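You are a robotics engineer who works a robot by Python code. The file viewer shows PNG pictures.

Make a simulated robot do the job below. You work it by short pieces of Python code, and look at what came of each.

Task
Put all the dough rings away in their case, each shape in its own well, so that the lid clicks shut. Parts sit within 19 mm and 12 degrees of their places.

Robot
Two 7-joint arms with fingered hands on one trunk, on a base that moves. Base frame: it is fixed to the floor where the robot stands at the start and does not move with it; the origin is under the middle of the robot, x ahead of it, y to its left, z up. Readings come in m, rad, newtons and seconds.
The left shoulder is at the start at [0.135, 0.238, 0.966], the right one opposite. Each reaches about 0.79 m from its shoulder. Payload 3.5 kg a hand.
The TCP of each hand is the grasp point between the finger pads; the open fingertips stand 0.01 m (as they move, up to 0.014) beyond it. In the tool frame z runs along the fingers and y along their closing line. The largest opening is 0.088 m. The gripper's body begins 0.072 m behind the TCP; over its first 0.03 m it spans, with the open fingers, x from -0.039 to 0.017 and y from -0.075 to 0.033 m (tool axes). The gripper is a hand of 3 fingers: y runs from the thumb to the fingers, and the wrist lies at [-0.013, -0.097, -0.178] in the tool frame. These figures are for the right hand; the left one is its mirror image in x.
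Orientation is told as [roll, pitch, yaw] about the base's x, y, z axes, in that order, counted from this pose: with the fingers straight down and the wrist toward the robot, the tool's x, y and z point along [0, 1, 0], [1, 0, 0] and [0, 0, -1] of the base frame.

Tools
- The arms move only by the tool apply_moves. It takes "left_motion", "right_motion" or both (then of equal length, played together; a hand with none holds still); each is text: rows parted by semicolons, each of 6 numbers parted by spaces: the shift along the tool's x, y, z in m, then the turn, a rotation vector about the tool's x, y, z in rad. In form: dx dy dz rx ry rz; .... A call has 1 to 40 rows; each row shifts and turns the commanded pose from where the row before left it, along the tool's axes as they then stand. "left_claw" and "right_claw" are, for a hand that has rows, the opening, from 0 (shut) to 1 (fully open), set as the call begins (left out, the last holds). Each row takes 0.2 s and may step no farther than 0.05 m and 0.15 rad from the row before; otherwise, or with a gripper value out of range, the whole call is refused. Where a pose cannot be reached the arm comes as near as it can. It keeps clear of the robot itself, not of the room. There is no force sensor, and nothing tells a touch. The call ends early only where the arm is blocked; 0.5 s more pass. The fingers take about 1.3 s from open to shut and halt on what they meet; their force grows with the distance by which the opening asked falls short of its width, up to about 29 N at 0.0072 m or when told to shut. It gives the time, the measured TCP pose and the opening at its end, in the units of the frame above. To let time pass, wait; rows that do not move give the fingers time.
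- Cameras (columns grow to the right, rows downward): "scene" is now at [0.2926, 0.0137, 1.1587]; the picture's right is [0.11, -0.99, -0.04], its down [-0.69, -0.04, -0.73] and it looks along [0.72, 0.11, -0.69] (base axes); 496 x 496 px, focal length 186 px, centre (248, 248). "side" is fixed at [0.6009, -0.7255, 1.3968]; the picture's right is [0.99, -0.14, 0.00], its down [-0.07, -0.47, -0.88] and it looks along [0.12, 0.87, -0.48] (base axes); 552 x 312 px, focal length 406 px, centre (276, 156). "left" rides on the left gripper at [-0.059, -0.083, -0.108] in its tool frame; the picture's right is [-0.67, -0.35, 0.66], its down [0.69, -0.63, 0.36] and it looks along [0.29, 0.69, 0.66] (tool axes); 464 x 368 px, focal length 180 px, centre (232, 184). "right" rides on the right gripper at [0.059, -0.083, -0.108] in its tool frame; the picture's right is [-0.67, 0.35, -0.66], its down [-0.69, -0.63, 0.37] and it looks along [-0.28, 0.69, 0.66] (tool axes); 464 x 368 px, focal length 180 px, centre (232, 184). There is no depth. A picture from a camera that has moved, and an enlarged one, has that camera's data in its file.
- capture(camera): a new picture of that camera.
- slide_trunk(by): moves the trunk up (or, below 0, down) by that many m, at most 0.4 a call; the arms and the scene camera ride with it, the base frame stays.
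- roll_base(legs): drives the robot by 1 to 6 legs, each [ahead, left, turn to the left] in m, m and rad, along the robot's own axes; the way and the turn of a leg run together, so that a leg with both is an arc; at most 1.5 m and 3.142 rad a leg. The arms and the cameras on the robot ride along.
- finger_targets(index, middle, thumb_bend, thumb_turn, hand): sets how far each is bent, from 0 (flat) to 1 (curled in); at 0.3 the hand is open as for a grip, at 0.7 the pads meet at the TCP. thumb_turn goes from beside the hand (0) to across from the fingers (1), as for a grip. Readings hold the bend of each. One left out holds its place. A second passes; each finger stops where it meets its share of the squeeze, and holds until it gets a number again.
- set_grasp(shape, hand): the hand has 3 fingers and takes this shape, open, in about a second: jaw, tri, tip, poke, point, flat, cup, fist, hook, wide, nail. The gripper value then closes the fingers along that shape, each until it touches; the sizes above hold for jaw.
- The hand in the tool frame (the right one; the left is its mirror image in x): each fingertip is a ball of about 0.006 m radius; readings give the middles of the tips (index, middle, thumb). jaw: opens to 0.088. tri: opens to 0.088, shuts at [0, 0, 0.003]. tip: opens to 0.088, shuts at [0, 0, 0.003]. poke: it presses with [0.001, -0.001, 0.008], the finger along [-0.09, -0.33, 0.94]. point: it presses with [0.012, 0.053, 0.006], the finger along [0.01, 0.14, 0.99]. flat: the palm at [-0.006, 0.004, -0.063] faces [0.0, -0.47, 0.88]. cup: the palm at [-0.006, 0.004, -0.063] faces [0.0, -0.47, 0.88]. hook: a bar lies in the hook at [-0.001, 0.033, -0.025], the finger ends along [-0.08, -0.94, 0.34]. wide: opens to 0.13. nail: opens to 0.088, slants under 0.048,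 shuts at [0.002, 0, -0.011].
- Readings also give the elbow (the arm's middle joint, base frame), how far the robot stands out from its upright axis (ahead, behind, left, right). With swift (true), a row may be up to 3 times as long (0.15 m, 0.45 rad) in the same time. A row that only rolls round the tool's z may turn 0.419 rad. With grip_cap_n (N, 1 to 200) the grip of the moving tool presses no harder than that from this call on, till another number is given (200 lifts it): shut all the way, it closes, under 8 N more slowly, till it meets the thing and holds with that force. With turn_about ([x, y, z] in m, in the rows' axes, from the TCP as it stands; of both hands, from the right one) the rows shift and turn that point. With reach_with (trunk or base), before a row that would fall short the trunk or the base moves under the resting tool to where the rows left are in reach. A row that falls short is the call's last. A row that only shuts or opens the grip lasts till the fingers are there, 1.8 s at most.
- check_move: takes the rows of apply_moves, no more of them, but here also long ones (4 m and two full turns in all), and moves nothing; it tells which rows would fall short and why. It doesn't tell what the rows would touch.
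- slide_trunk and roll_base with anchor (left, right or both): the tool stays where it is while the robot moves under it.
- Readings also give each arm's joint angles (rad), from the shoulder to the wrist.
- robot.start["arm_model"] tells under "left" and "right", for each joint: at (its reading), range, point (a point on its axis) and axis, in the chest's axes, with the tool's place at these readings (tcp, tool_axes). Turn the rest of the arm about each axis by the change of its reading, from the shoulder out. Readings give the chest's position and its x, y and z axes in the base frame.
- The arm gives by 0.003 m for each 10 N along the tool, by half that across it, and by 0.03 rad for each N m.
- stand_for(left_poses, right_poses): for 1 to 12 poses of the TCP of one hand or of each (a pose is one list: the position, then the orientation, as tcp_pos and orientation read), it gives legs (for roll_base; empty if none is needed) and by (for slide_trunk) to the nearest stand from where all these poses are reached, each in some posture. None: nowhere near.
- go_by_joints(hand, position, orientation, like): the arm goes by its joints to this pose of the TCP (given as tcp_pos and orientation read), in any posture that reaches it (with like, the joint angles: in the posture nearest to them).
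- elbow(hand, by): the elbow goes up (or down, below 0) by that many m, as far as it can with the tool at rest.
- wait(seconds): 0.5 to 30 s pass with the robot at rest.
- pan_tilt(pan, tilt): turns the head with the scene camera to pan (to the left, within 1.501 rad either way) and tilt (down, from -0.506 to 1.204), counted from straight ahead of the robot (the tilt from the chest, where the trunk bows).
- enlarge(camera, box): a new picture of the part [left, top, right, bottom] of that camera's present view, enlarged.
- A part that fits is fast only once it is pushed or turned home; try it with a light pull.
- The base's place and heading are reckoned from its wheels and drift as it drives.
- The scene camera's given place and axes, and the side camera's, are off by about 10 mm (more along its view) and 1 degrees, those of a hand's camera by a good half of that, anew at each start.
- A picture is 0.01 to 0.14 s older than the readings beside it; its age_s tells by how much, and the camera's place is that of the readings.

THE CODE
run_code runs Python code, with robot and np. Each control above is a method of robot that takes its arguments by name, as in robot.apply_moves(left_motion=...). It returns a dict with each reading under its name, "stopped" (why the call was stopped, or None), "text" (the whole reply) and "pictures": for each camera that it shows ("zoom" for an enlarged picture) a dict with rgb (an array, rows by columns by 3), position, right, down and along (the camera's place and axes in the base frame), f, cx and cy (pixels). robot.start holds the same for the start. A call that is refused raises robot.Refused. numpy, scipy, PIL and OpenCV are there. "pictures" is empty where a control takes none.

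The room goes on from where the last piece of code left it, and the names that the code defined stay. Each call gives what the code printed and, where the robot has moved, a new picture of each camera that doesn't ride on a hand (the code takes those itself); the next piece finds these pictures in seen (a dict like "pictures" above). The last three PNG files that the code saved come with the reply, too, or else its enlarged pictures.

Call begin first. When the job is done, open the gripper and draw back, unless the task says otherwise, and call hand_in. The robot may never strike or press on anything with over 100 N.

Request:
begin()

```text
The code runs in /workdir/runs/start0.
time: 0.0
left_tcp_pos: [0.4367, 0.3786, 1.1663]
left_orientation: [-0.002, -0.002, 0.001]
left_width: 0.0877
left_shape: jaw
left_bend: [0.3, 0.3, 0.3, 0.97]
left_fingertips: [[-0.0051, 0.049, 0.0023], [0.0092, 0.0504, 0.0034], [0.0006, -0.0505, 0.0009]]
left_joint angles: [0.908, 2.414, 0.065, 1.573, 2.822, -1.791, 0.838]
left_elbow: [0.1068, 0.4461, 1.1815]
right_tcp_pos: [0.4018, -0.0484, 1.167]
right_orientation: [0.001, 0.001, 0.0]
right_width: 0.0876
right_shape: jaw
right_bend: [0.3, 0.3, 0.3, 0.97]
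right_fingertips: [[0.0051, 0.0486, 0.0019], [-0.0094, 0.0498, 0.003], [0.0007, -0.0493, 0.0]]
right_joint angles: [2.95, 1.037, -1.398, 1.761, -1.943, 2.203, -2.539]
right_elbow: [0.2779, -0.3322, 1.2479]
trunk travel left (down, up): [-0.075, 0.38]
robot x, y, heading: [-0.0003, -0.0005, 0.001]
stands out: [0.501, 0.244, 0.523, 0.39]
chest position: [0.0852, 0.0012, 0.9786]
chest axes: [[0.9285, -0.0004, -0.3714], [0.0, 1.0, -0.001], [0.3714, 0.0009, 0.9285]]
head pan, tilt: [0.119, 0.379]
at 0 s; pictures: scene, side
```

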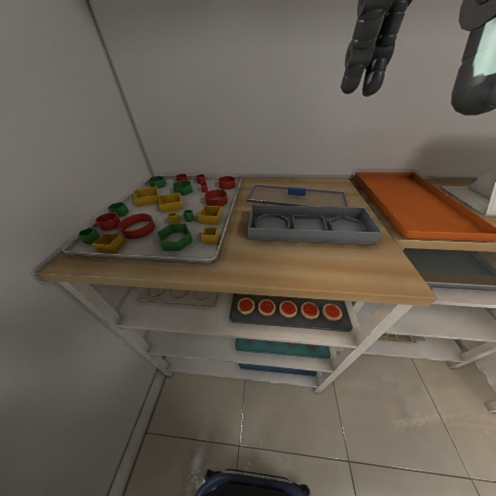

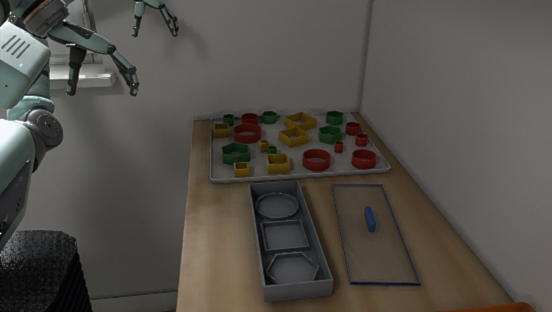

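```python
from PIL import Image
def save(p,name,s=1):
    im=Image.fromarray(np.asarray(p['rgb']).astype(np.uint8))
    if s!=1: im=im.resize((int(im.width*s),int(im.height*s)),Image.LANCZOS)
    im.save(name)
z1=robot.enlarge(camera='scene',box=[50,150,250,280])['pictures']
print(z1.keys())
save(z1['zoom'],'a.png')
z2=robot.enlarge(camera='side',box=[200,100,400,200])['pictures']['zoom']
save(z2,'b.png')
z3=robot.enlarge(camera='side',box=[230,170,440,310])['pictures']['zoom']
save(z3,'c.png')
print({k:v for k,v in z3.items() if k!='rgb'},z3['rgb'].shape)
print(robot.start.keys())
print(robot.start['arm_model'])
```

```text
dict_keys(['zoom'])
{'position': array([ 0.6009, -0.7255,  1.3968]), 'right': array([ 0.9904, -0.1382,  0.    ]), 'down': array([-0.0659, -0.472 , -0.8791]), 'along': array([ 0.1215,  0.8707, -0.4766]), 'f': 905.5, 'cx': 144.5, 'cy': -31.2, 'age_s': 0.043} (312, 552, 3)
dict_keys(['stopped', 'text', 'time', 'left_tcp_pos', 'left_orientation', 'left_width', 'left_shape', 'left_bend', 'left_fingertips', 'left_joint angles', 'left_elbow', 'right_tcp_pos', 'right_orientation', 'right_width', 'right_shape', 'right_bend', 'right_fingertips', 'right_joint angles', 'right_elbow', 'trunk travel left (down, up)', 'robot x, y, heading', 'stands out', 'chest position', 'chest axes', 'head pan, tilt', 'pictures', 'arm_model'])
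{'left': {'at': [0.90792, 2.41327, 0.06493, 1.57167, 2.82167, -1.79053, 0.83846], 'range': [[-1.15192, 2.96706], [-0.40143, 2.56563], [-2.56563, 2.56563], [0.03491, 2.51327], [-2.86234, 2.86234], [-2.86234, 2.86234], [-3.00197, 3.00197]], 'point': [[0.0361, 0.1721, 0.0004], [0.0518, 0.2372, 0.0078], [0.0148, 0.3026, 0.058], [-0.0551, 0.4472, 0.1976], [-0.0149, 0.4428, 0.2846], [0.0955, 0.3892, 0.4353], [0.1427, 0.3893, 0.407]], 'axis': [[0.0014, -0.9551, -0.2964], [0.6128, -0.2334, 0.755], [0.4092, -0.7236, -0.5558], [0.7144, 0.633, -0.2983], [-0.5681, 0.2757, -0.7754], [-0.76, -0.5795, -0.2943], [-0.8569, -0.0011, 0.5155]], 'slides': [False, False, False, False, False, False, False], 'tcp': [0.2519, 0.3768, 0.3066], 'tool_axes': [[-0.001, 1.0, 0.0006], [0.9274, 0.0007, 0.3741], [0.3741, 0.0009, -0.9274]]}, 'right': {'at': [2.9503, 1.0362, -1.39818, 1.76016, -1.94342, 2.20278, -2.54015], 'range': [[-1.15192, 2.96706], [-0.40143, 2.56563], [-2.56563, 2.56563], [0.03491, 2.51327], [-2.86234, 2.86234], [-2.86234, 2.86234], [-3.00197, 3.00197]], 'point': [[0.0362, -0.1739, 0.0001], [0.0399, -0.2297, 0.0377], [0.0524, -0.2683, 0.1184], [0.0801, -0.3324, 0.3194], [0.0774, -0.2515, 0.371], [0.0638, -0.0644, 0.4216], [0.1109, -0.0643, 0.3932]], 'axis': [[-0.0007, -0.9556, 0.2947], [0.9824, -0.0557, -0.1781], [0.1378, -0.4272, 0.8936], [-0.9894, -0.1002, 0.1047], [-0.07, 0.963, 0.2604], [0.1745, 0.7152, -0.6768], [0.8564, 0.0017, -0.5164]], 'slides': [False, False, False, False, False, False, False], 'tcp': [0.22, -0.0513, 0.2928], 'tool_axes': [[-0.0011, 1.0, 0.0014], [0.9278, 0.0005, 0.3731], [0.3731, 0.0017, -0.9278]]}}
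at 0 s; pictures: a.png, b.png, c.png
```

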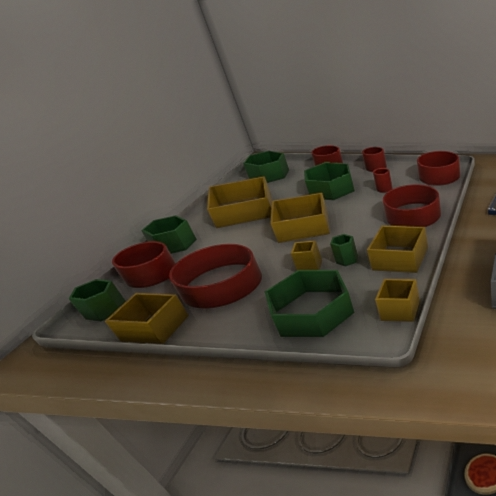

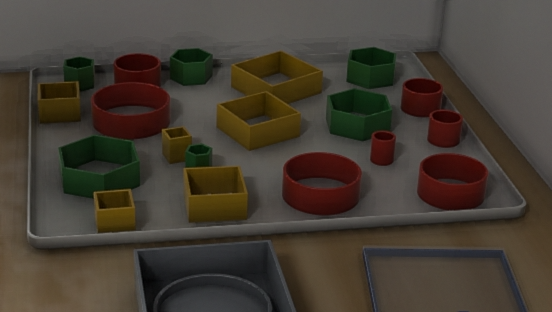

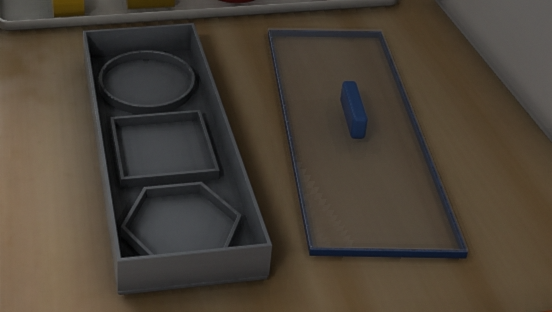

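```python
import cv2, time
from scipy.spatial.transform import Rotation as Rot
np.set_printoptions(precision=4,suppress=True,linewidth=150)
def ray(p,u,v):
    d=np.array(p['along'])+np.array(p['right'])*(u-p['cx'])/p['f']+np.array(p['down'])*(v-p['cy'])/p['f']
    return np.array(p['position'],float),d/np.linalg.norm(d)
def onz(p,u,v,z):
    o,d=ray(p,u,v); return o+d*(z-o[2])/d[2]
def proj(p,X):
    X=np.asarray(X,float)-np.array(p['position'])
    zz=X@np.array(p['along'])
    return np.stack([p['cx']+p['f']*(X@np.array(p['right']))/zz,p['cy']+p['f']*(X@np.array(p['down']))/zz],-1)
def tri(obs):
    A=np.zeros((3,3));b=np.zeros(3)
    for p,u,v in obs:
        o,d=ray(p,u,v);M=np.eye(3)-np.outer(d,d);A+=M;b+=M@o
    X=np.linalg.solve(A,b)
    return X,[np.linalg.norm(np.cross(X-ray(p,u,v)[0],ray(p,u,v)[1])) for p,u,v in obs]
S0=robot.start['pictures']
sc,sd=S0['scene'],S0['side']
zs=z1['zoom']
for nm,a,b in [('tray near right',(zs,412,362),(z2,30,240)),('tray far right',(zs,474,155),(z2,526,205)),('tray near left',(zs,34,338),(z2,30,68)),
  ('case nl',(sc,248,226),(z3,84,32)),('case nr',(sc,382,233),(z3,117,259)),('case fr',(sc,364,208),(z3,271,244)),('lid handle',(sc,297,189),(z3,355,102))]:
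    print(nm,*tri([a,b]))
L=robot.capture(camera='left')['pictures']['left'];R=robot.capture(camera='right')['pictures']['right']
save(L,'a.png',2);save(R,'b.png',2)
print({k:v for k,v in L.items() if k!='rgb'})
```

```text
tray near right [0.5571 0.1265 0.8699] [np.float64(0.005275724030109791), np.float64(0.0052757240301100055)]
tray far right [1.0208 0.1375 0.8593] [np.float64(0.00718625797931851), np.float64(0.007186257979318584)]
tray near left [0.5583 0.497  0.8749] [np.float64(0.006689247854107576), np.float64(0.006689247854107643)]
case nl [0.6477 0.0649 0.8935] [np.float64(0.001250600110399458), np.float64(0.0012506001103995451)]
case nr [ 0.6482 -0.2367  0.8843] [np.float64(0.00023392045941204254), np.float64(0.00023392045941189135)]
case fr [ 0.7652 -0.2365  0.8798] [np.float64(0.0029152816802729895), np.float64(0.0029152816802728385)]
lid handle [ 0.8914 -0.0692  0.8738] [np.float64(0.005362408584409669), np.float64(0.005362408584409659)]
{'position': array([0.3535, 0.3212, 1.2748]), 'right': array([-0.3488, -0.6709, -0.6544]), 'down': array([-0.6302,  0.6846, -0.3661]), 'along': array([ 0.6937,  0.2848, -0.6616]), 'f': 179.9, 'cx': 232.0, 'cy': 184.0, 'age_s': 0.052}
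at 0 s; pictures: a.png, b.png
```

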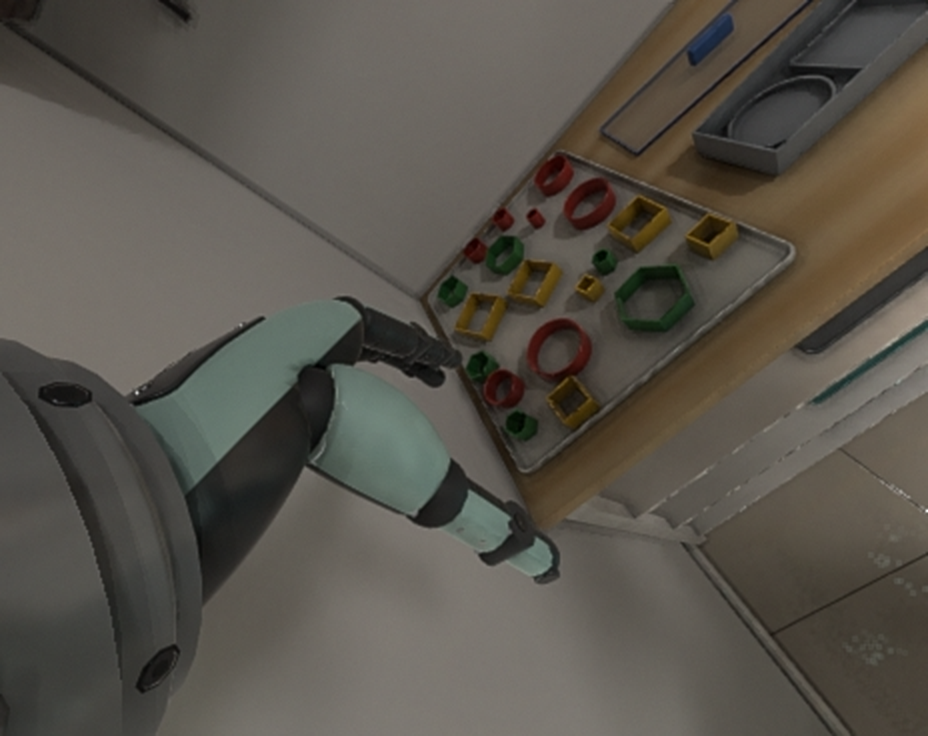

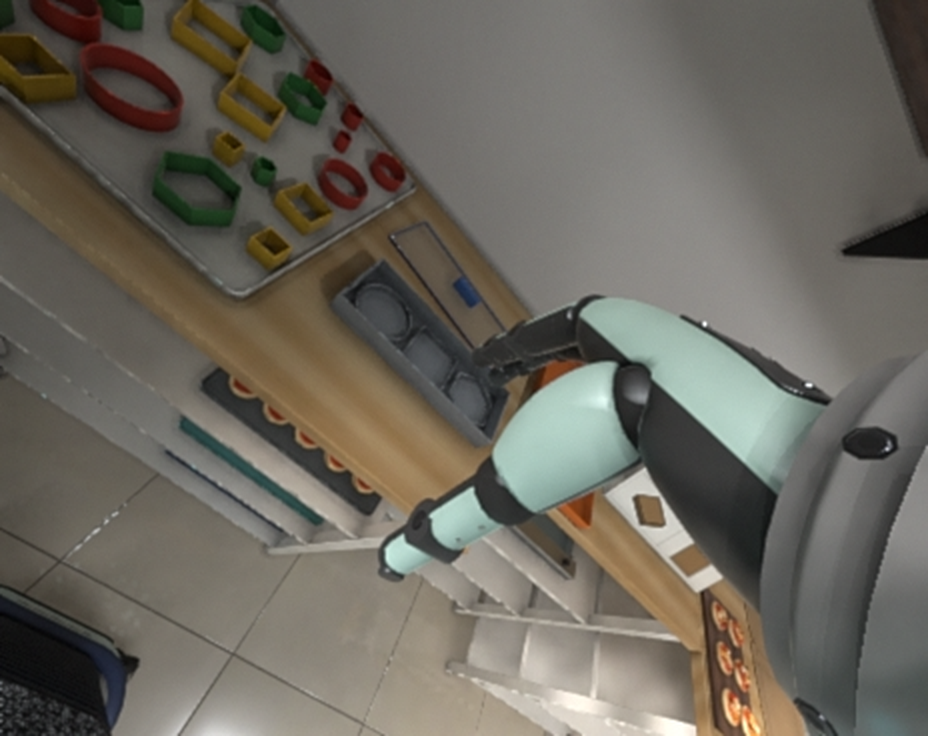

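```python
print('corner',tri([(sc,152,174),(sd,359,112)]))
print('table front-left',tri([(sc,33,273),(sd,193,121)]))
for uv in [(33,273),(436,298),(352,178),(152,176)]: print(uv,onz(sc,*uv,0.855))
print('floor wall left',onz(sc,150,420,0),onz(sc,115,495,0))
for z in (0.1,0.2,0.3):print('base front',onz(sc,255,470,z))
print('legs',onz(sc,168,376,0),onz(sc,318,392,0))
r=robot.pan_tilt(pan=0.9,tilt=0.3)
save(robot.capture(camera='scene')['pictures']['scene'],'a.png',1.5)
r=robot.pan_tilt(pan=0.0,tilt=0.9)
pb=robot.capture(camera='scene')['pictures']['scene'];save(pb,'b.png',1.5)
r=robot.pan_tilt(pan=0.3,tilt=0.3)
```

```text
corner (array([1.0721, 0.5468, 0.8492]), [np.float64(0.0041919637878708275), np.float64(0.004191963787870876)])
table front-left (array([0.4996, 0.5293, 0.8585]), [np.float64(0.002794461269155271), np.float64(0.0027944612691555206)])
(33, 273) [0.4996 0.5301 0.855 ]
(436, 298) [ 0.5047 -0.2834  0.855 ]
(352, 178) [ 1.0127 -0.2834  0.855 ]
(152, 176) [1.0264 0.5182 0.855 ]
floor wall left [0.317  0.5264 0.    ] [0.1001 0.5571 0.    ]
base front [0.2283 0.0265 0.1   ]
base front [0.2344 0.0253 0.2   ]
base front [0.2405 0.0241 0.3   ]
legs [ 0.4919  0.5151 -0.    ] [ 0.5036 -0.2598  0.    ]
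at 5 s; pictures: scene, side, a.png, b.png
```

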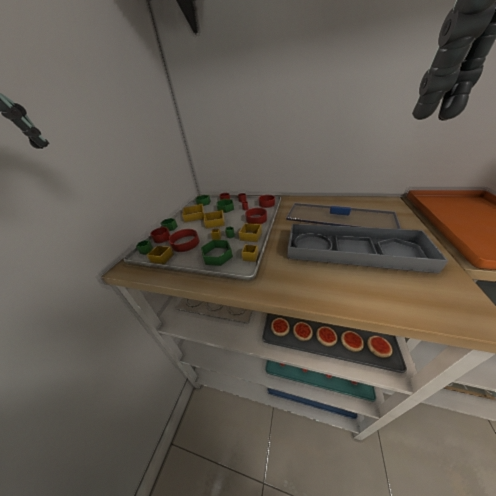

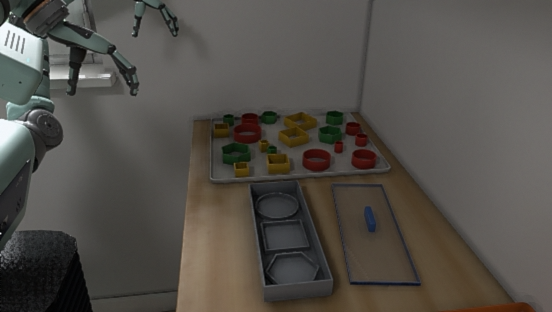

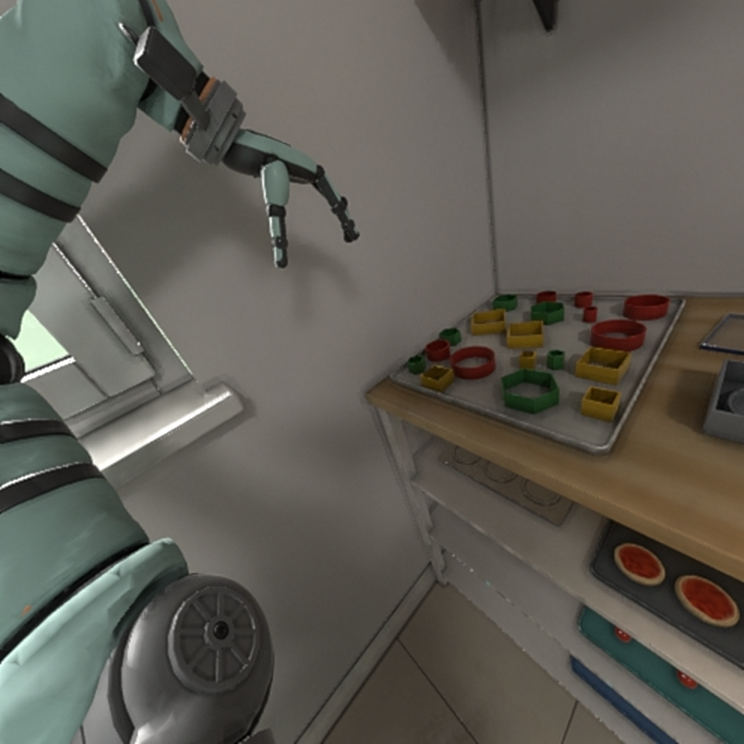

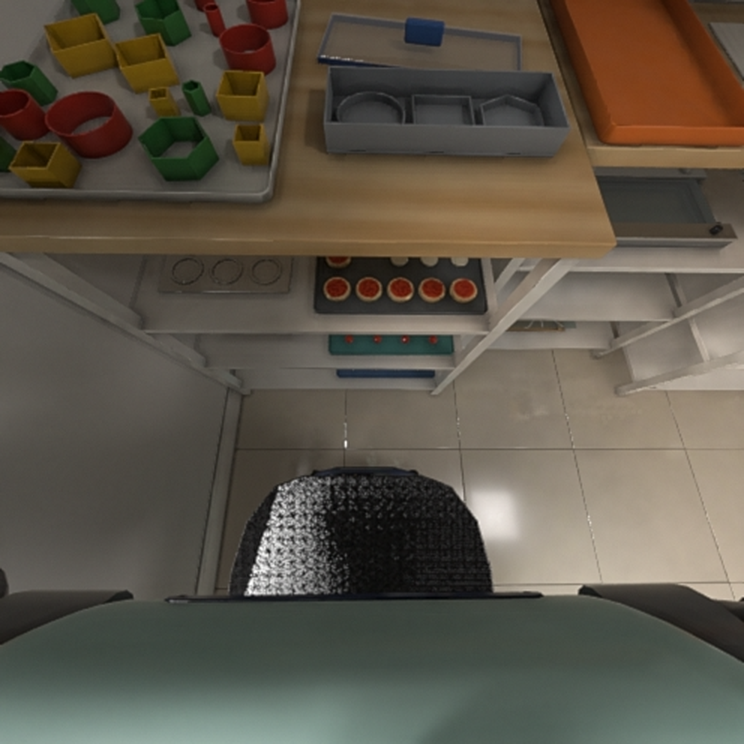

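```python
r=robot.pan_tilt(pan=-1.4,tilt=0.6)
pa=robot.capture(camera='scene')['pictures']['scene'];save(pa,'a.png',1.5)
r=robot.pan_tilt(pan=0.3,tilt=-0.5)
pb=robot.capture(camera='scene')['pictures']['scene'];save(pb,'b.png',1.5)
r=robot.pan_tilt(pan=0.3,tilt=0.3)
print(r['text'])
```

```text
time: 10.3
left_tcp_pos: [0.4368, 0.3784, 1.166]
left_orientation: [-0.002, 0.0, 0.001]
left_width: 0.0877
left_shape: jaw
left_bend: [0.3, 0.3, 0.3, 0.97]
left_fingertips: [[-0.0051, 0.049, 0.0023], [0.0092, 0.0504, 0.0034], [0.0006, -0.0505, 0.0009]]
left_joint angles: [0.908, 2.414, 0.065, 1.573, 2.822, -1.791, 0.84]
left_elbow: [0.1068, 0.4461, 1.1815]
right_tcp_pos: [0.4019, -0.0485, 1.1673]
right_orientation: [-0.001, 0.003, 0.0]
right_width: 0.0876
right_shape: jaw
right_bend: [0.3, 0.3, 0.3, 0.97]
right_fingertips: [[0.0051, 0.0486, 0.0019], [-0.0094, 0.0498, 0.003], [0.0007, -0.0493, 0.0]]
right_joint angles: [2.951, 1.035, -1.4, 1.758, -1.943, 2.204, -2.543]
right_elbow: [0.2779, -0.3322, 1.2479]
trunk travel left (down, up): [-0.075, 0.38]
robot x, y, heading: [-0.0003, -0.0005, 0.001]
stands out: [0.501, 0.244, 0.523, 0.39]
chest position: [0.0852, 0.0012, 0.9786]
chest axes: [[0.9285, -0.0004, -0.3714], [0.0, 1.0, -0.001], [0.3714, 0.0009, 0.9285]]
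head pan, tilt: [0.298, 0.302]
at 10 s; pictures: scene, side, a.png, b.png
```

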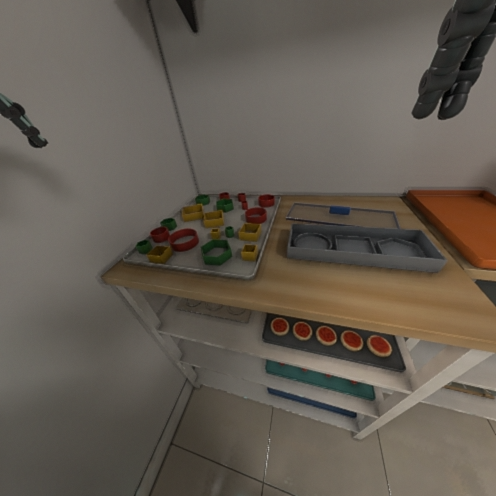

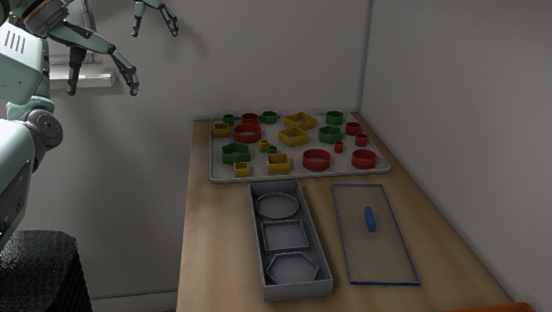

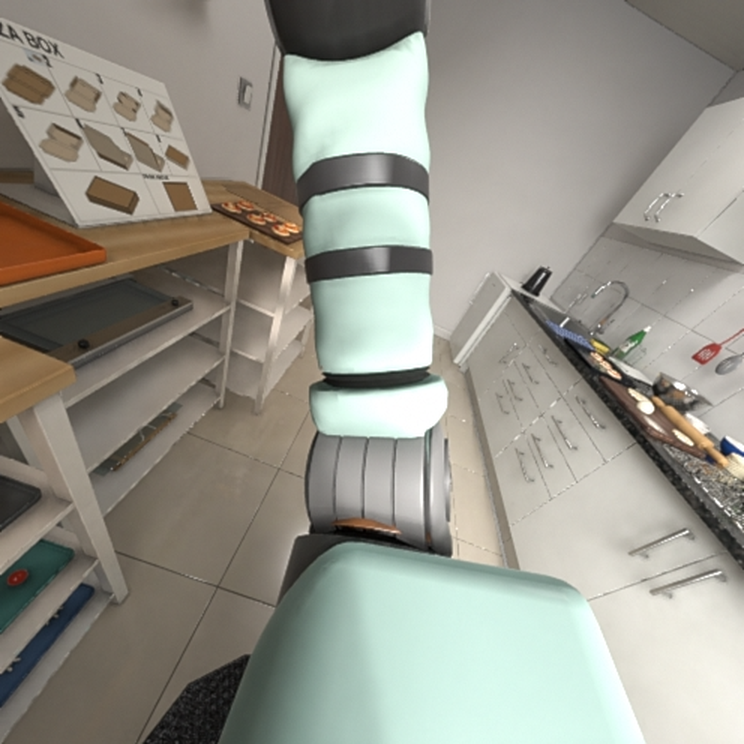

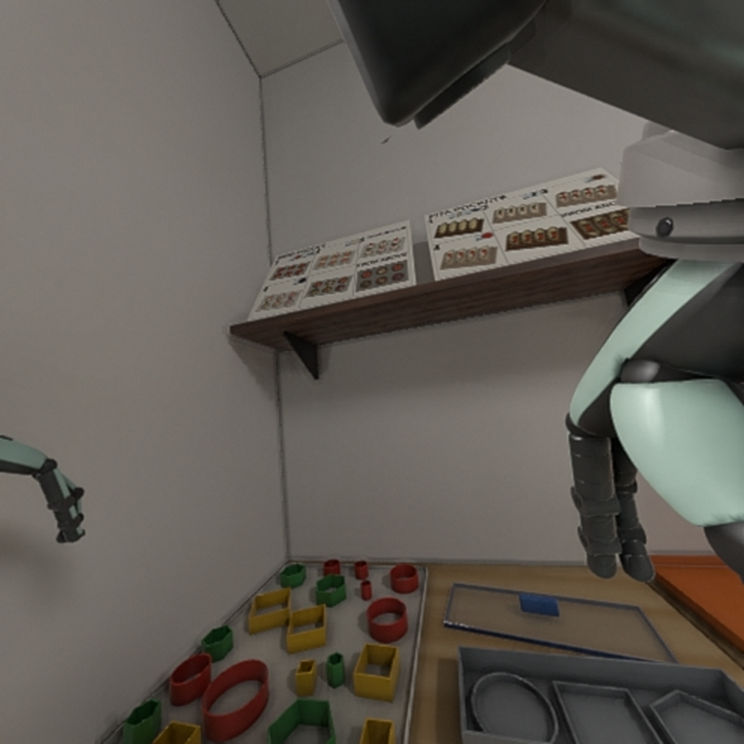

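```python
R0=np.array([[0,1,0],[1,0,0],[0,0,-1.]])
def rpy2R(o): return Rot.from_euler('xyz',o).as_matrix()@R0
def R2rpy(R): return Rot.from_matrix(R@R0.T).as_euler('xyz')
ST={}
def upd(r):
    global last
    last=r
    if r.get('stopped'): print('STOPPED:',r['stopped'])
    return r
def pose(h='left',r=None):
    r=r or last
    return np.array(r[h+'_tcp_pos']),rpy2R(r[h+'_orientation'])
def brief(h='left'):
    r=last
    print(h,'p',r[h+'_tcp_pos'],'o',r[h+'_orientation'],'w',r[h+'_width'],'elb',r[h+'_elbow'],'q',r[h+'_joint angles'],'out',r['stands out'])
upd(robot.roll_base(legs=[[0,-0.18,0]]))
upd(robot.slide_trunk(by=0.2))
print(last['text'])
poses=[[0.98,0.45,0.88,0,0,0.4],[0.98,0.18,0.88,0,0,0],[0.6,0.45,0.88,0,0,0.5],[0.6,0.18,0.88,0,0,0],[0.7,-0.19,0.88,0,0,0],[0.89,-0.07,0.88,0,0,0]]
print(robot.stand_for(left_poses=poses)['text'])
```

```text
time: 15.4
left_tcp_pos: [0.44, 0.1989, 1.3652]
left_orientation: [0.0, 0.005, 0.001]
left_width: 0.0877
left_shape: jaw
left_bend: [0.3, 0.3, 0.3, 0.97]
left_fingertips: [[-0.0051, 0.049, 0.0023], [0.0092, 0.0504, 0.0034], [0.0006, -0.0505, 0.0009]]
left_joint angles: [0.065, 2.461, 0.351, 1.407, 2.768, -1.492, 0.623]
left_elbow: [0.0752, 0.2422, 1.4345]
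right_tcp_pos: [0.4039, -0.2281, 1.3657]
right_orientation: [0.001, 0.009, 0.002]
right_width: 0.0877
right_shape: jaw
right_bend: [0.3, 0.3, 0.3, 0.97]
right_fingertips: [[0.0051, 0.0486, 0.0019], [-0.0094, 0.0498, 0.003], [0.0007, -0.0493, 0.0]]
right_joint angles: [2.566, 0.967, -1.525, 1.658, -1.85, 1.892, -2.522]
right_elbow: [0.2087, -0.5004, 1.4685]
trunk travel left (down, up): [-0.275, 0.18]
robot x, y, heading: [0.0001, -0.1785, -0.002]
stands out: [0.503, 0.23, 0.496, 0.385]
chest position: [0.0004, -0.1783, 1.1967]
chest axes: [[0.9958, 0.0002, -0.0914], [-0.0003, 1.0, -0.001], [0.0914, 0.001, 0.9958]]
head pan, tilt: [0.298, 0.302]
legs: [[0.225, 0.375, 0.0], [0.0, 0.0, -1.571]]
by: 0.1
at 15 s; pictures: scene, side
```

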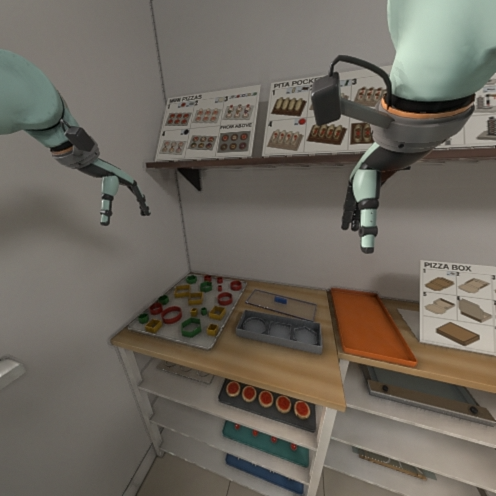

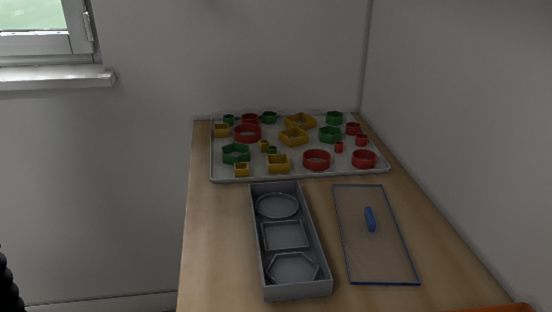

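```python
from scipy.optimize import least_squares
AM=robot.start['arm_model']
def rod(a,t):
    K=np.array([[0,-a[2],a[1]],[a[2],0,-a[0]],[-a[1],a[0],0]]);return np.eye(3)+np.sin(t)*K+(1-np.cos(t))*K@K
def chest(r=None):
    r=r or last
    return np.array(r['chest position']),np.array(r['chest axes']).T
def fk(q,h='left',ch=None):
    m=AM[h];c,C=ch or chest()
    R=np.eye(3);t=np.zeros(3);pts=[];axs=[]
    for i in range(7):
        a=np.array(m['axis'][i]);a=a/np.linalg.norm(a);p=np.array(m['point'][i])
        pts.append(c+C@(R@p+t));axs.append(C@R@a)
        Ri=rod(a,q[i]-m['at'][i]);ti=p-Ri@p
        t=R@ti+t;R=R@Ri
    return c+C@(R@np.array(m['tcp'])+t),C@R@np.array(m['tool_axes']).T,np.array(pts),np.array(axs)
for h in('left','right'):
    p,R,pts,_=fk(last[h+'_joint angles'],h);print(p,R2rpy(R),pts[3],last[h+'_tcp_pos'],last[h+'_elbow'])
def ik(p,R,q0,h='left',ch=None,marg=0.05,it=80):
    rg=np.array(AM[h]['range']);lo,hi=rg[:,0]+marg,rg[:,1]-marg
    q=np.clip(np.array(q0,float),lo,hi)
    for k in range(it):
        P,RR,pts,axs=fk(q,h,ch)
        e=np.r_[p-P,0.3*Rot.from_matrix(R@RR.T).as_rotvec()]
        if np.linalg.norm(e)<2e-4:break
        J=np.vstack([np.cross(axs,P-pts).T,0.3*axs.T])
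        dq=J.T@np.linalg.solve(J@J.T+1e-3*np.eye(6),e)
        fr=~(((q<=lo)&(dq<0))|((q>=hi)&(dq>0)))
        if not fr.all():
            J=J*fr;dq=J.T@np.linalg.solve(J@J.T+1e-3*np.eye(6),e)
        q=np.clip(q+dq*min(1,0.4/np.abs(dq).max()),lo,hi)
    return q,np.linalg.norm(e),pts
def chest_at(x,y,th,lift):
    f=lift/0.2
    cx=0.0852*(1-f)+0.0004*f;cz=0.9786*(1-f)+1.1967*f;pit=0.3805*(1-f)+0.0915*f
    Rz=Rot.from_euler('z',th).as_matrix()
    return np.array([x,y,0])+Rz@np.array([cx,0,cz]),Rz@Rot.from_euler('y',pit).as_matrix()
rng=np.random.default_rng(0)
rg=np.array(AM['left']['range'])
ch=chest_at(0.22,-0.05,0,0.05)
for P in poses:
    sols=[]
    for k in range(25):
        q,e,pts=ik(np.array(P[:3]),rpy2R(P[3:]),rng.uniform(rg[:,0],rg[:,1]),ch=ch)
        if e<1e-3: sols.append((q,pts[3]))
    print(P,len(sols))
    for q,el in sols[:6]:print('   ',np.round(q,2),np.round(el,2))
```

```text
[0.4343 0.1986 1.3667] [ 0.001  -0.0014  0.0021] [0.0743 0.2426 1.4329] [0.44, 0.1989, 1.3652] [0.0752, 0.2422, 1.4345]
[ 0.3999 -0.2287  1.3668] [0.     0.0045 0.0022] [ 0.2095 -0.5017  1.4674] [0.4039, -0.2281, 1.3657] [0.2087, -0.5004, 1.4685]
[0.98, 0.45, 0.88, 0, 0, 0.4] 0
[0.98, 0.18, 0.88, 0, 0, 0] 12
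    [2.25 0.09 2.45 1.02 1.22 0.89 2.22] [0.62 0.09 1.12]
    [ 2.19  0.82 -2.26  1.02  2.21 -0.7   0.74] [0.62 0.26 1.14]
    [ 1.46  0.67 -0.48  1.02  1.19 -1.6   0.86] [0.62 0.28 0.97]
    [ 1.43  0.29  0.27  1.01  0.6  -1.8   0.57] [0.63 0.19 0.93]
    [ 1.52  0.75 -0.68  1.02  1.31 -1.51  0.9 ] [0.62 0.29 0.99]
    [ 2.18  0.82 -2.25  1.02  2.21 -0.71  0.74] [0.62 0.26 1.14]
[0.6, 0.45, 0.88, 0, 0, 0.5] 18
    [ 2.4   0.44  2.08  2.31 -0.72 -1.38 -1.52] [0.61 0.18 1.2 ]
    [ 2.3   2.52 -2.03  2.32 -2.4   1.35 -2.67] [0.23 0.46 1.05]
    [-0.83  1.38  1.13  2.25  1.54 -1.37  1.32] [0.23 0.48 1.05]
    [ 0.28  0.76  0.89  2.3   1.94 -2.77  1.55] [0.35 0.41 0.82]
    [ 2.29  2.52 -2.03  2.32  1.51 -1.35  1.23] [0.23 0.46 1.05]
    [1.47 0.2  1.51 2.33 1.22 2.76 0.65] [0.62 0.19 0.92]
[0.6, 0.18, 0.88, 0, 0, 0] 0
[0.7, -0.19, 0.88, 0, 0, 0] 7
    [ 1.57  0.04 -0.87  1.63  2.41  2.73 -2.95] [0.61 0.08 0.94]
    [ 2.17  0.3  -1.51  1.64  1.75 -1.79  2.42] [0.63 0.1  1.12]
    [ 1.59  0.06 -0.9   1.63  1.63 -2.68  2.54] [0.62 0.09 0.94]
    [ 1.54  0.01 -0.84  1.63  1.62 -2.79  2.55] [0.61 0.08 0.93]
    [ 2.19  0.3  -1.52  1.64 -2.48  1.77 -1.82] [0.62 0.1  1.12]
    [ 1.69  0.13 -1.01  1.63  2.81  2.51 -2.61] [0.63 0.1  0.98]
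[0.89, -0.07, 0.88, 0, 0, 0] 12
    [ 1.76  0.47 -1.1   1.25 -2.79  1.71 -2.53] [0.65 0.19 1.02]
    [ 1.42 -0.05 -0.15  1.23  2.36  2.09  2.95] [0.6  0.09 0.9 ]
    [ 2.08  0.54 -1.65  1.26 -2.23  1.31 -2.2 ] [0.64 0.18 1.11]
    [ 1.43 -0.29  0.21  1.23  0.21 -1.99  0.93] [0.57 0.03 0.9 ]
    [ 2.06  0.54 -1.62  1.26 -2.27  1.34 -2.21] [0.64 0.18 1.1 ]
    [ 1.79  0.49 -1.15  1.25 -2.74  1.68 -2.5 ] [0.65 0.19 1.03]
at 15 s; pictures: none, as the robot has not moved
```

```python
def rows_to(p0,Ra,p1,Rb,step=0.03,astep=0.1,nmin=1):
    rv=Rot.from_matrix(Ra.T@Rb).as_rotvec()
    n=int(max(nmin,np.ceil(np.linalg.norm(p1-p0)/step),np.ceil(np.linalg.norm(rv)/astep)))
    out=[];R=Ra.copy();dR=Rot.from_rotvec(rv/n).as_matrix()
    for i in range(n):
        out.append(np.r_[R.T@(p1-p0)/n,rv/n]);R=R@dR
    return out
def txt(rows): return '; '.join(' '.join('%.5f'%v for v in r) for r in rows)
def path_rows(h,wps,step=0.03,astep=0.1,start=None):
    p,R=start or pose(h);rows=[]
    for w in wps:
        p1=np.array(w[0],float);R1=w[1] if np.shape(w[1])==(3,3) else rpy2R(w[1])
        rows+=rows_to(p,R,p1,R1,w[2] if len(w)>2 else step,astep);p,R=p1,R1
    return rows,p,R
def move(wps,h='left',step=0.03,astep=0.1,claw=None,**kw):
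    rows,p,R=path_rows(h,wps,step,astep)
    for i in range(0,len(rows),40):
        a={h+'_motion':txt(rows[i:i+40])}
        if claw is not None:a[h+'_claw']=claw
        upd(robot.apply_moves(**a,**kw))
        if last.get('stopped'):break
    P,RR=pose(h)
    return np.r_[P-p,Rot.from_matrix(RR@R.T).as_rotvec()]
def cap(c): return robot.capture(camera=c)['pictures'][c]
def enl(c,box): return robot.enlarge(camera=c,box=[int(b) for b in box])['pictures']['zoom']
rgR=np.array(AM['right']['range'])
tgt=np.array([0.22,-0.58,0.95]);o=[0,0,0.0]
for k in range(12):
    q,e,pts=ik(tgt,rpy2R(o),rng.uniform(rgR[:,0],rgR[:,1]),'right')
    if e<1e-3:print(np.round(q,2),np.round(pts[3],2))
rows,_,_=path_rows('right',[(tgt,o)])
print(robot.check_move(right_motion=txt(rows))['text'])
print(last['right_joint angles'])
```

```text
right hand would fall short: row 9, 10, 11, 12, 13, 14, 15, 16, 17, 18, 19, 20 (row 9: joint 4 at its end (1 is at the shoulder); short by 0.025 m and 0.0 rad; the last pose is in reach with the trunk moved by 0.05 m; with reach_with the robot looks for a place from which the rows are in reach)
right fingertips at the last pose, as now bent (base frame): [[0.269, -0.577, 0.949], [0.27, -0.591, 0.948], [0.17, -0.581, 0.95]]
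[2.566, 0.967, -1.525, 1.658, -1.85, 1.892, -2.522]
at 15 s; pictures: scene, side
```

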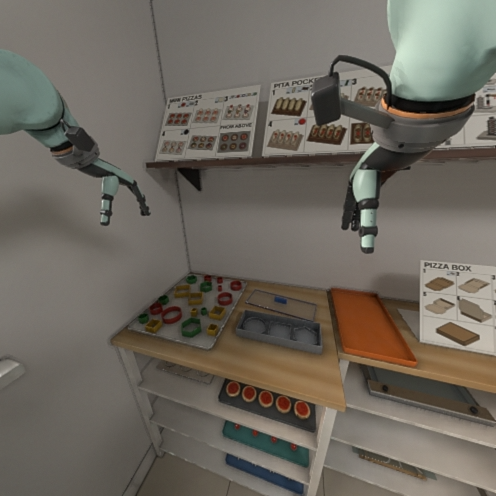

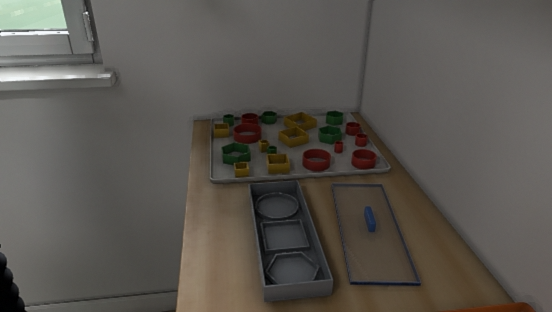

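```python
tgt=np.array([0.12,-0.58,0.66]);o=[0,0,0.0]
for k in range(16):
    q,e,pts=ik(tgt,rpy2R(o),rng.uniform(rgR[:,0],rgR[:,1]),'right')
    if e<1e-3:print(np.round(q,2),np.round(pts[3],2))
rows,_,_=path_rows('right',[([0.40,-0.6,1.0],o),([0.3,-0.6,0.75],o),(tgt,o)],step=0.045)
print(robot.check_move(right_motion=txt(rows))['text'])
```

```text
[ 0.34  1.32 -1.97  1.86  1.83  1.17 -0.92] [ 0.08 -0.7   1.1 ]
[-0.8   0.76 -0.19  1.83  0.15 -0.21  0.62] [-0.17 -0.6   1.05]
[-0.19  1.33 -1.26  1.86 -0.82 -0.84  2.54] [-0.   -0.71  1.1 ]
[-0.76  0.16  0.31  1.84 -2.3   0.72  2.06] [-0.18 -0.46  0.98]
[ 2.91  2.52  1.93  1.68  1.77  0.77 -0.91] [-0.   -0.68  1.11]
[ 0.39  1.31 -2.03  1.86 -0.66 -1.2   2.89] [ 0.09 -0.7   1.09]
[-0.31  1.3  -1.1   1.86 -0.84 -0.76  2.46] [-0.02 -0.7   1.1 ]
[-0.15  1.34 -1.32  1.86  1.88  0.87 -1.02] [ 0.01 -0.71  1.1 ]
[ 0.47  1.28 -2.15  1.86 -0.62 -1.26  2.95] [ 0.11 -0.7   1.09]
[ 0.64 -0.21  2.41  1.85  1.04 -2.16 -1.43] [ 0.17 -0.36  0.93]
[ 0.63 -0.22  2.39  1.85  1.05 -2.15 -1.42] [ 0.17 -0.36  0.92]
[-0.82  0.58 -0.03  1.83  0.82 -0.31 -0.16] [-0.18 -0.56  1.03]
every row is in reach
right fingertips at the last pose, as now bent (base frame): [[0.17, -0.576, 0.658], [0.171, -0.59, 0.657], [0.071, -0.581, 0.658]]
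at 15 s; pictures: scene, side
```

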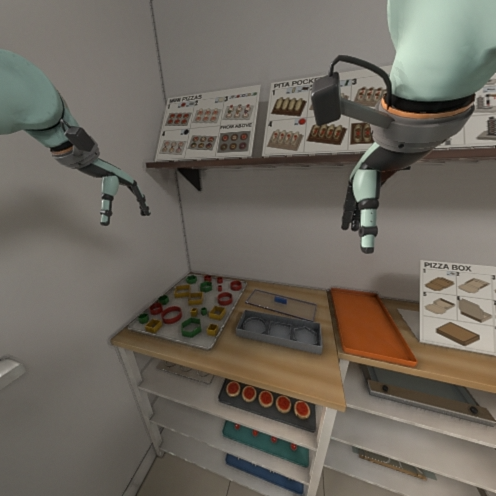

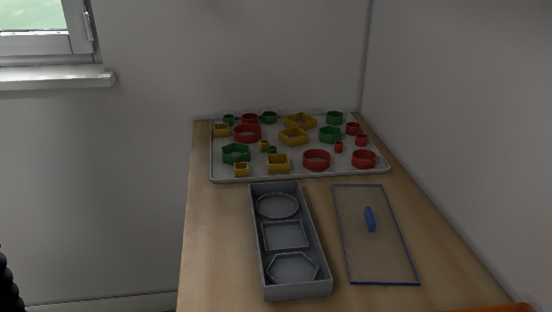

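```python
print(move([([0.38,-0.6,1.0],o),([0.3,-0.6,0.75],o)],'right',step=0.045));brief('right')
pr=cap('right');save(pr,'a.png',2)
print(move([(tgt,o)],'right',step=0.045));brief('right')
pr2=cap('right');save(pr2,'b.png',2)
```

```text
[ 0.0023 -0.0017  0.0009  0.     -0.004   0.001 ]
right p [0.3023, -0.6017, 0.7509] o [0.0, -0.004, 0.001] w 0.0875 elb [-0.0414, -0.6853, 1.0681] q [-0.398, 1.098, -0.218, 1.962, -2.861, 0.648, -2.644] out [0.501, 0.23, 0.496, 0.577]
[-0.0001 -0.0002 -0.0008  0.     -0.004   0.001 ]
right p [0.1199, -0.5802, 0.6592] o [0.0, -0.004, 0.001] w 0.0875 elb [-0.1731, -0.5914, 1.048] q [-0.806, 0.703, -0.148, 1.824, -2.875, 0.209, -2.901] out [0.499, 0.25, 0.497, 0.481]
at 24 s; pictures: scene, side, a.png, b.png
```

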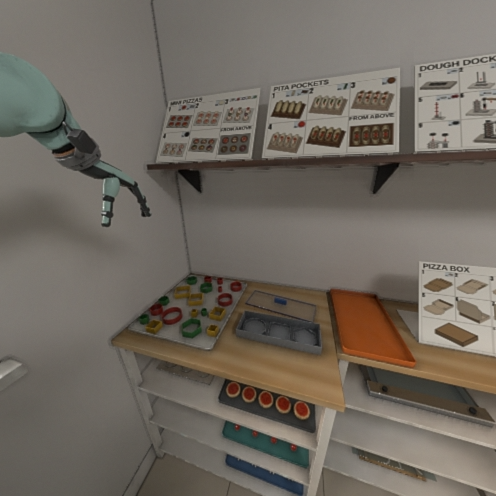

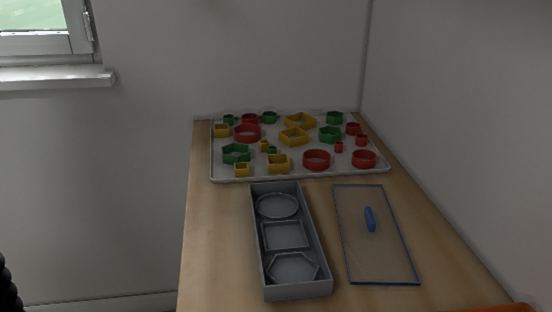

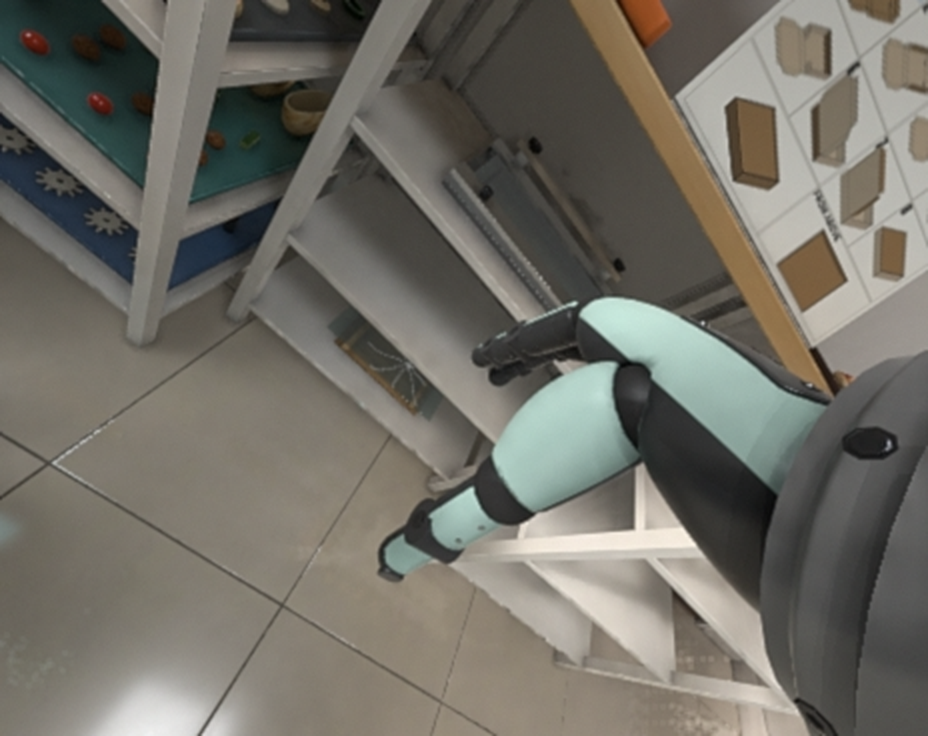

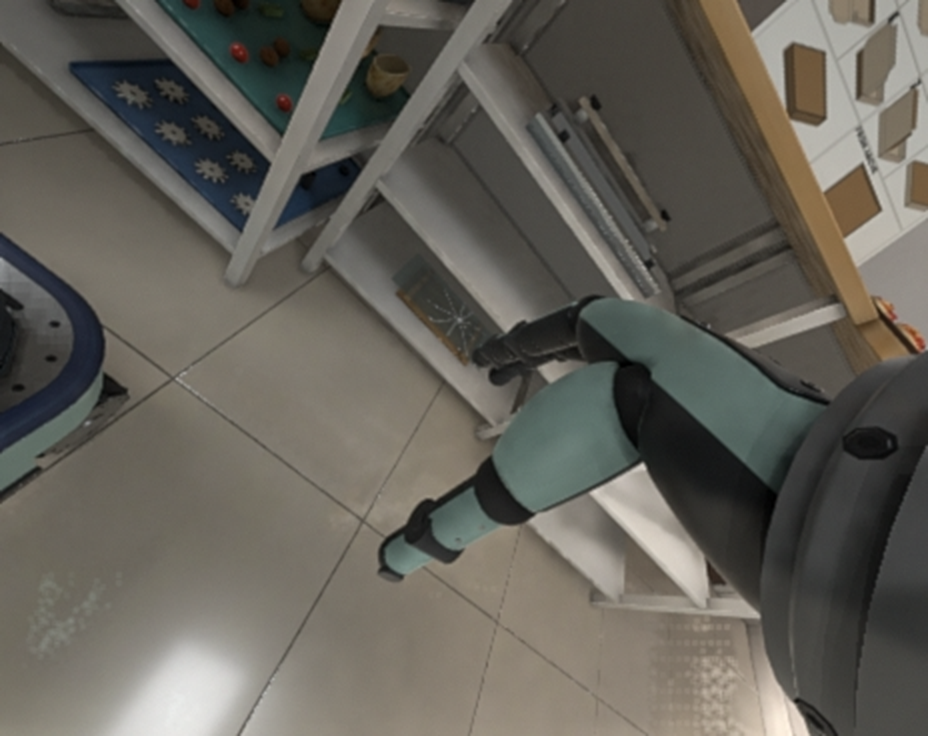

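```python
print('base edge',[onz(pr2,u/2,v/2,0.25) for u,v in[(0,232),(90,305),(103,350),(85,400),(0,452)]])
print('leg',onz(pr2,238/2,286/2,0),onz(pr,140/2,345/2,0))
tops={'g_a':(79,61),'r_a':(137,61),'g_b':(191,56),'y_a':(277,66),'g_c':(371,55),'r_b':(421,85),'r_c':(445,116),'g_d':(359,98),'y_b':(258,106),'r_d':(131,95),'y_c':(59,88),'y_d':(177,132),'g_e':(198,149),'g_f':(99,151),'y_e':(114,197),'y_f':(215,180),'r_e':(322,168),'r_f':(452,166),'r_g':(383,135)}
approx={k:onz(z2,*v,0.888) for k,v in tops.items()}
for k,v in approx.items():print(k,v)
```

```text
base edge [array([ 0.222 , -0.2036,  0.25  ]), array([ 0.218 , -0.3058,  0.25  ]), array([ 0.1884, -0.3532,  0.25  ]), array([ 0.1398, -0.3864,  0.25  ]), array([ 0.0701, -0.3845,  0.25  ])]
leg [ 0.5209 -0.2951  0.    ] [ 0.516  -0.2877  0.    ]
g_a [0.6173 0.4955 0.888 ]
r_a [0.6843 0.4862 0.888 ]
g_b [0.7485 0.4925 0.888 ]
y_a [0.8431 0.449  0.888 ]
g_c [0.9593 0.4662 0.888 ]
r_b [0.9915 0.374  0.888 ]
r_c [0.9924 0.2934 0.888 ]
g_d [0.9144 0.3499 0.888 ]
y_b [0.8023 0.3449 0.888 ]
r_d [0.67   0.3919 0.888 ]
y_c [0.5926 0.4215 0.888 ]
y_d [0.7095 0.2947 0.888 ]
g_e [0.7258 0.2542 0.888 ]
g_f [0.6285 0.2634 0.888 ]
y_e [0.6373 0.1697 0.888 ]
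y_f [0.7334 0.1889 0.888 ]
r_e [0.8385 0.1983 0.888 ]
r_f [0.9633 0.185  0.888 ]
r_g [0.9157 0.259  0.888 ]
at 24 s; pictures: none, as the robot has not moved
```

```python
def chest_at(x,y,th,lift):
    cx=np.interp(lift,[0,0.2,0.38],[0.0852,0.0004,-0.02]);pit=np.interp(lift,[0,0.2,0.3],[0.3805,0.0915,0]);cz=0.9786+lift*1.09
    Rz=Rot.from_euler('z',th).as_matrix()
    return np.array([x,y,0])+Rz@np.array([cx,0,cz]),Rz@Rot.from_euler('y',pit).as_matrix()
def marg(q): return np.minimum(q-rg[:,0],rg[:,1]-q)
for th,bx,by in[(-0.5,0.19,-0.04)]:
  for lift,P in[(0.3,[0.7,0.0,0.88,0,0,0]),(0.3,[0.7,0.0,0.88,0,0,-1.57]),(0.3,[0.7,0.0,0.88,0,0,1.57]),(0.3,[0.7,-0.19,0.88,0,0,-1.57]),(0.3,[0.62,0.17,0.95,0,0,0]),(0.3,[0.62,0.47,0.88,0,0,0.6]),(0.1,[0.96,0.45,0.88,0,0,0.5])]:
    ch=chest_at(bx,by,th,lift);sols=[]
    for k in range(40):
        q,e,pts=ik(np.array(P[:3]),rpy2R(P[3:]),rng.uniform(rg[:,0],rg[:,1]),ch=ch)
        if e<1e-3 and pts[3][2]>0.98: sols.append((marg(q).min(),q,pts[3]))
    sols.sort(key=lambda s:-s[0])
    print(lift,P,len(sols))
    for m,q,el in sols[:6]:print('   %.2f'%m,np.round(q,2),np.round(el,2))
```

```text
0.3 [0.7, 0.0, 0.88, 0, 0, 0] 14
   0.64 [ 0.43  0.92 -0.98  1.88  0.68 -1.58  2.07] [0.55 0.28 1.14]
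   0.47 [ 1.03  1.02 -1.78  1.89  0.77 -1.38  2.53] [0.62 0.23 1.24]
   0.33 [ 0.   -0.07  0.07  1.85  0.11 -1.5   0.85] [0.34 0.13 1.01]
   0.33 [ 1.21  0.97 -2.02  1.88  0.77 -1.3   2.67] [0.64 0.2  1.27]
   0.08 [ 0.05 -0.32  0.3   1.86 -0.03 -1.37  0.54] [0.32 0.06 1.02]
   0.08 [ 0.05 -0.32  0.3   1.86 -0.03 -1.37  0.53] [0.32 0.06 1.02]
0.3 [0.7, 0.0, 0.88, 0, 0, -1.57] 28
   0.96 [ 0.29  0.9  -0.56  1.56  1.71 -1.07 -0.57] [0.52 0.3  1.13]
   0.95 [ 0.4   1.02 -0.78  1.56  1.78 -0.89 -0.61] [0.55 0.31 1.16]
   0.95 [ 0.46  1.06 -0.89  1.57  1.83 -0.8  -0.64] [0.56 0.31 1.17]
   0.91 [ 0.46  1.06 -0.9   1.57 -1.73  0.8   2.09] [0.56 0.31 1.17]
   0.90 [ 0.55  1.11 -1.04  1.57 -1.62  0.7   2.1 ] [0.57 0.31 1.19]
   0.90 [ 0.55  1.11 -1.05  1.57 -1.61  0.7   2.1 ] [0.57 0.31 1.19]
0.3 [0.7, 0.0, 0.88, 0, 0, 1.57] 22
   0.66 [ 1.26  0.67 -1.9   1.34 -2.2   1.77 -0.64] [0.63 0.11 1.25]
   0.49 [ 1.17  0.69 -1.75  1.34 -2.37  1.9  -0.71] [0.63 0.12 1.23]
   0.44 [ 1.04  0.7  -1.52  1.34  1.93 -2.1  -2.56] [0.62 0.14 1.2 ]
   0.37 [ 0.8   0.64 -1.12  1.34  1.86 -2.49 -2.43] [0.59 0.16 1.15]
   0.31 [ 1.29  0.66 -1.95  1.34  2.06 -1.73 -2.7 ] [0.63 0.1  1.26]
   0.26 [ 1.48  0.54 -2.31  1.33 -1.73  1.42 -0.52] [0.63 0.06 1.29]
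0.3 [0.7, -0.19, 0.88, 0, 0, -1.57] 32
   0.87 [ 0.64  0.47 -0.69  1.22  1.43 -1.1  -0.35] [0.56 0.14 1.1 ]
   0.86 [ 1.13  0.68 -1.67  1.23  2.   -0.42 -0.49] [0.63 0.13 1.22]
   0.65 [ 0.68  0.52 -0.79  1.22 -2.22  1.03  2.25] [0.57 0.15 1.11]
   0.62 [ 1.19  0.68 -1.77  1.23 -1.19  0.36  2.39] [0.63 0.12 1.23]
   0.53 [ 1.06  0.69 -1.54  1.23 -1.51  0.5   2.47] [0.62 0.14 1.21]
   0.42 [ 0.58  0.39 -0.54  1.22 -2.44  1.21  2.11] [0.54 0.14 1.09]
0.3 [0.62, 0.17, 0.95, 0, 0, 0] 21
   0.14 [-0.5   0.67  0.07  2.37  0.67 -1.57  1.28] [0.31 0.37 1.09]
   0.14 [-0.47  1.14 -0.17  2.38  0.64 -1.43  1.72] [0.39 0.43 1.19]
   0.11 [ 1.21  1.61 -2.26  2.4   0.34 -1.26  2.67] [0.55 0.36 1.35]
   0.11 [ 1.36  1.56 -2.45  2.4   2.76  1.27 -1.09] [0.57 0.34 1.36]
   0.10 [ 0.18  1.64 -1.07  2.41  0.49 -1.29  2.33] [0.5  0.41 1.31]
   0.10 [ 0.45  1.67 -1.38  2.42  0.45 -1.28  2.42] [0.52 0.4  1.32]
0.3 [0.62, 0.47, 0.88, 0, 0, 0.6] 22
   0.65 [-0.5   0.36  0.82  1.74  0.73 -1.22  0.68] [0.26 0.32 1.06]
   0.65 [-0.37  0.24  0.97  1.75  0.71 -1.3   0.51] [0.28 0.29 1.03]
   0.57 [-0.58  0.44  0.71  1.74  0.74 -1.15  0.8 ] [0.26 0.35 1.08]
   0.50 [ 0.35  0.1   1.8   1.76  0.49 -1.52 -0.26] [0.44 0.15 1.03]
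   0.48 [ 0.09  0.07  1.51  1.76  0.59 -1.48  0.02] [0.38 0.19 1.01]
   0.48 [ 0.19  0.07  1.62  1.76  0.56 -1.5  -0.09] [0.4  0.17 1.01]
0.1 [0.96, 0.45, 0.88, 0, 0, 0.5] 21
   0.76 [ 1.22  0.92  1.61  0.8  -0.34 -1.37 -0.03] [0.67 0.21 1.02]
   0.76 [ 1.17  0.92  1.53  0.8  -0.23 -1.4   0.02] [0.67 0.21 1.01]
   0.76 [ 1.08  0.93  1.39  0.8  -0.05 -1.46  0.12] [0.66 0.23 1.  ]
   0.76 [ 0.99  1.69 -1.26  0.8   2.01 -0.83  0.68] [0.6  0.34 1.12]
   0.76 [ 0.94  0.97  1.18  0.79  0.22 -1.52  0.27] [0.65 0.25 0.99]
   0.75 [ 0.8   1.03  0.96  0.79  0.49 -1.53  0.41] [0.63 0.27 0.98]
at 24 s; pictures: none, as the robot has not moved
```

```python
upd(robot.go_by_joints(hand='left',position=[0.46,0.04,1.1],orientation=[0,0,0],like=[0.3,0.6,-0.2,1.9,0.9,-1.6,1.3]));brief()
upd(robot.slide_trunk(by=0.1));brief()
print(last['chest position'],last['chest axes'])
upd(robot.roll_base(legs=[[0.05,0.14,0],[0,0,-0.5]]));brief()
print(last['robot x, y, heading'])
```

```text
left p [0.4613, 0.04, 1.1004] o [-0.001, 0.002, 0.002] w 0.0877 elb [0.2332, 0.3008, 1.2173] q [1.194, 1.293, -0.766, 2.21, 1.717, -1.826, 1.726] out [0.524, 0.249, 0.547, 0.481]
left p [0.4596, 0.04, 1.1994] o [0.001, 0.003, 0.001] w 0.0877 elb [0.2166, 0.2982, 1.349] q [1.302, 1.306, -0.998, 2.133, 1.669, -1.66, 1.656] out [0.524, 0.258, 0.538, 0.483]
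[-0.0229, -0.1797, 1.2979] [[0.9998, 0.0003, -0.0199], [-0.0003, 1.0, 0.0002], [0.0199, -0.0001, 0.9998]]
left p [0.5604, -0.0679, 1.1999] o [0.002, 0.004, -0.502] w 0.0877 elb [0.4712, 0.2742, 1.3485] q [1.304, 1.306, -0.998, 2.133, 1.67, -1.662, 1.658] out [0.524, 0.259, 0.538, 0.483]
[0.0513, -0.0405, -0.499]
at 31 s; pictures: scene, side
```

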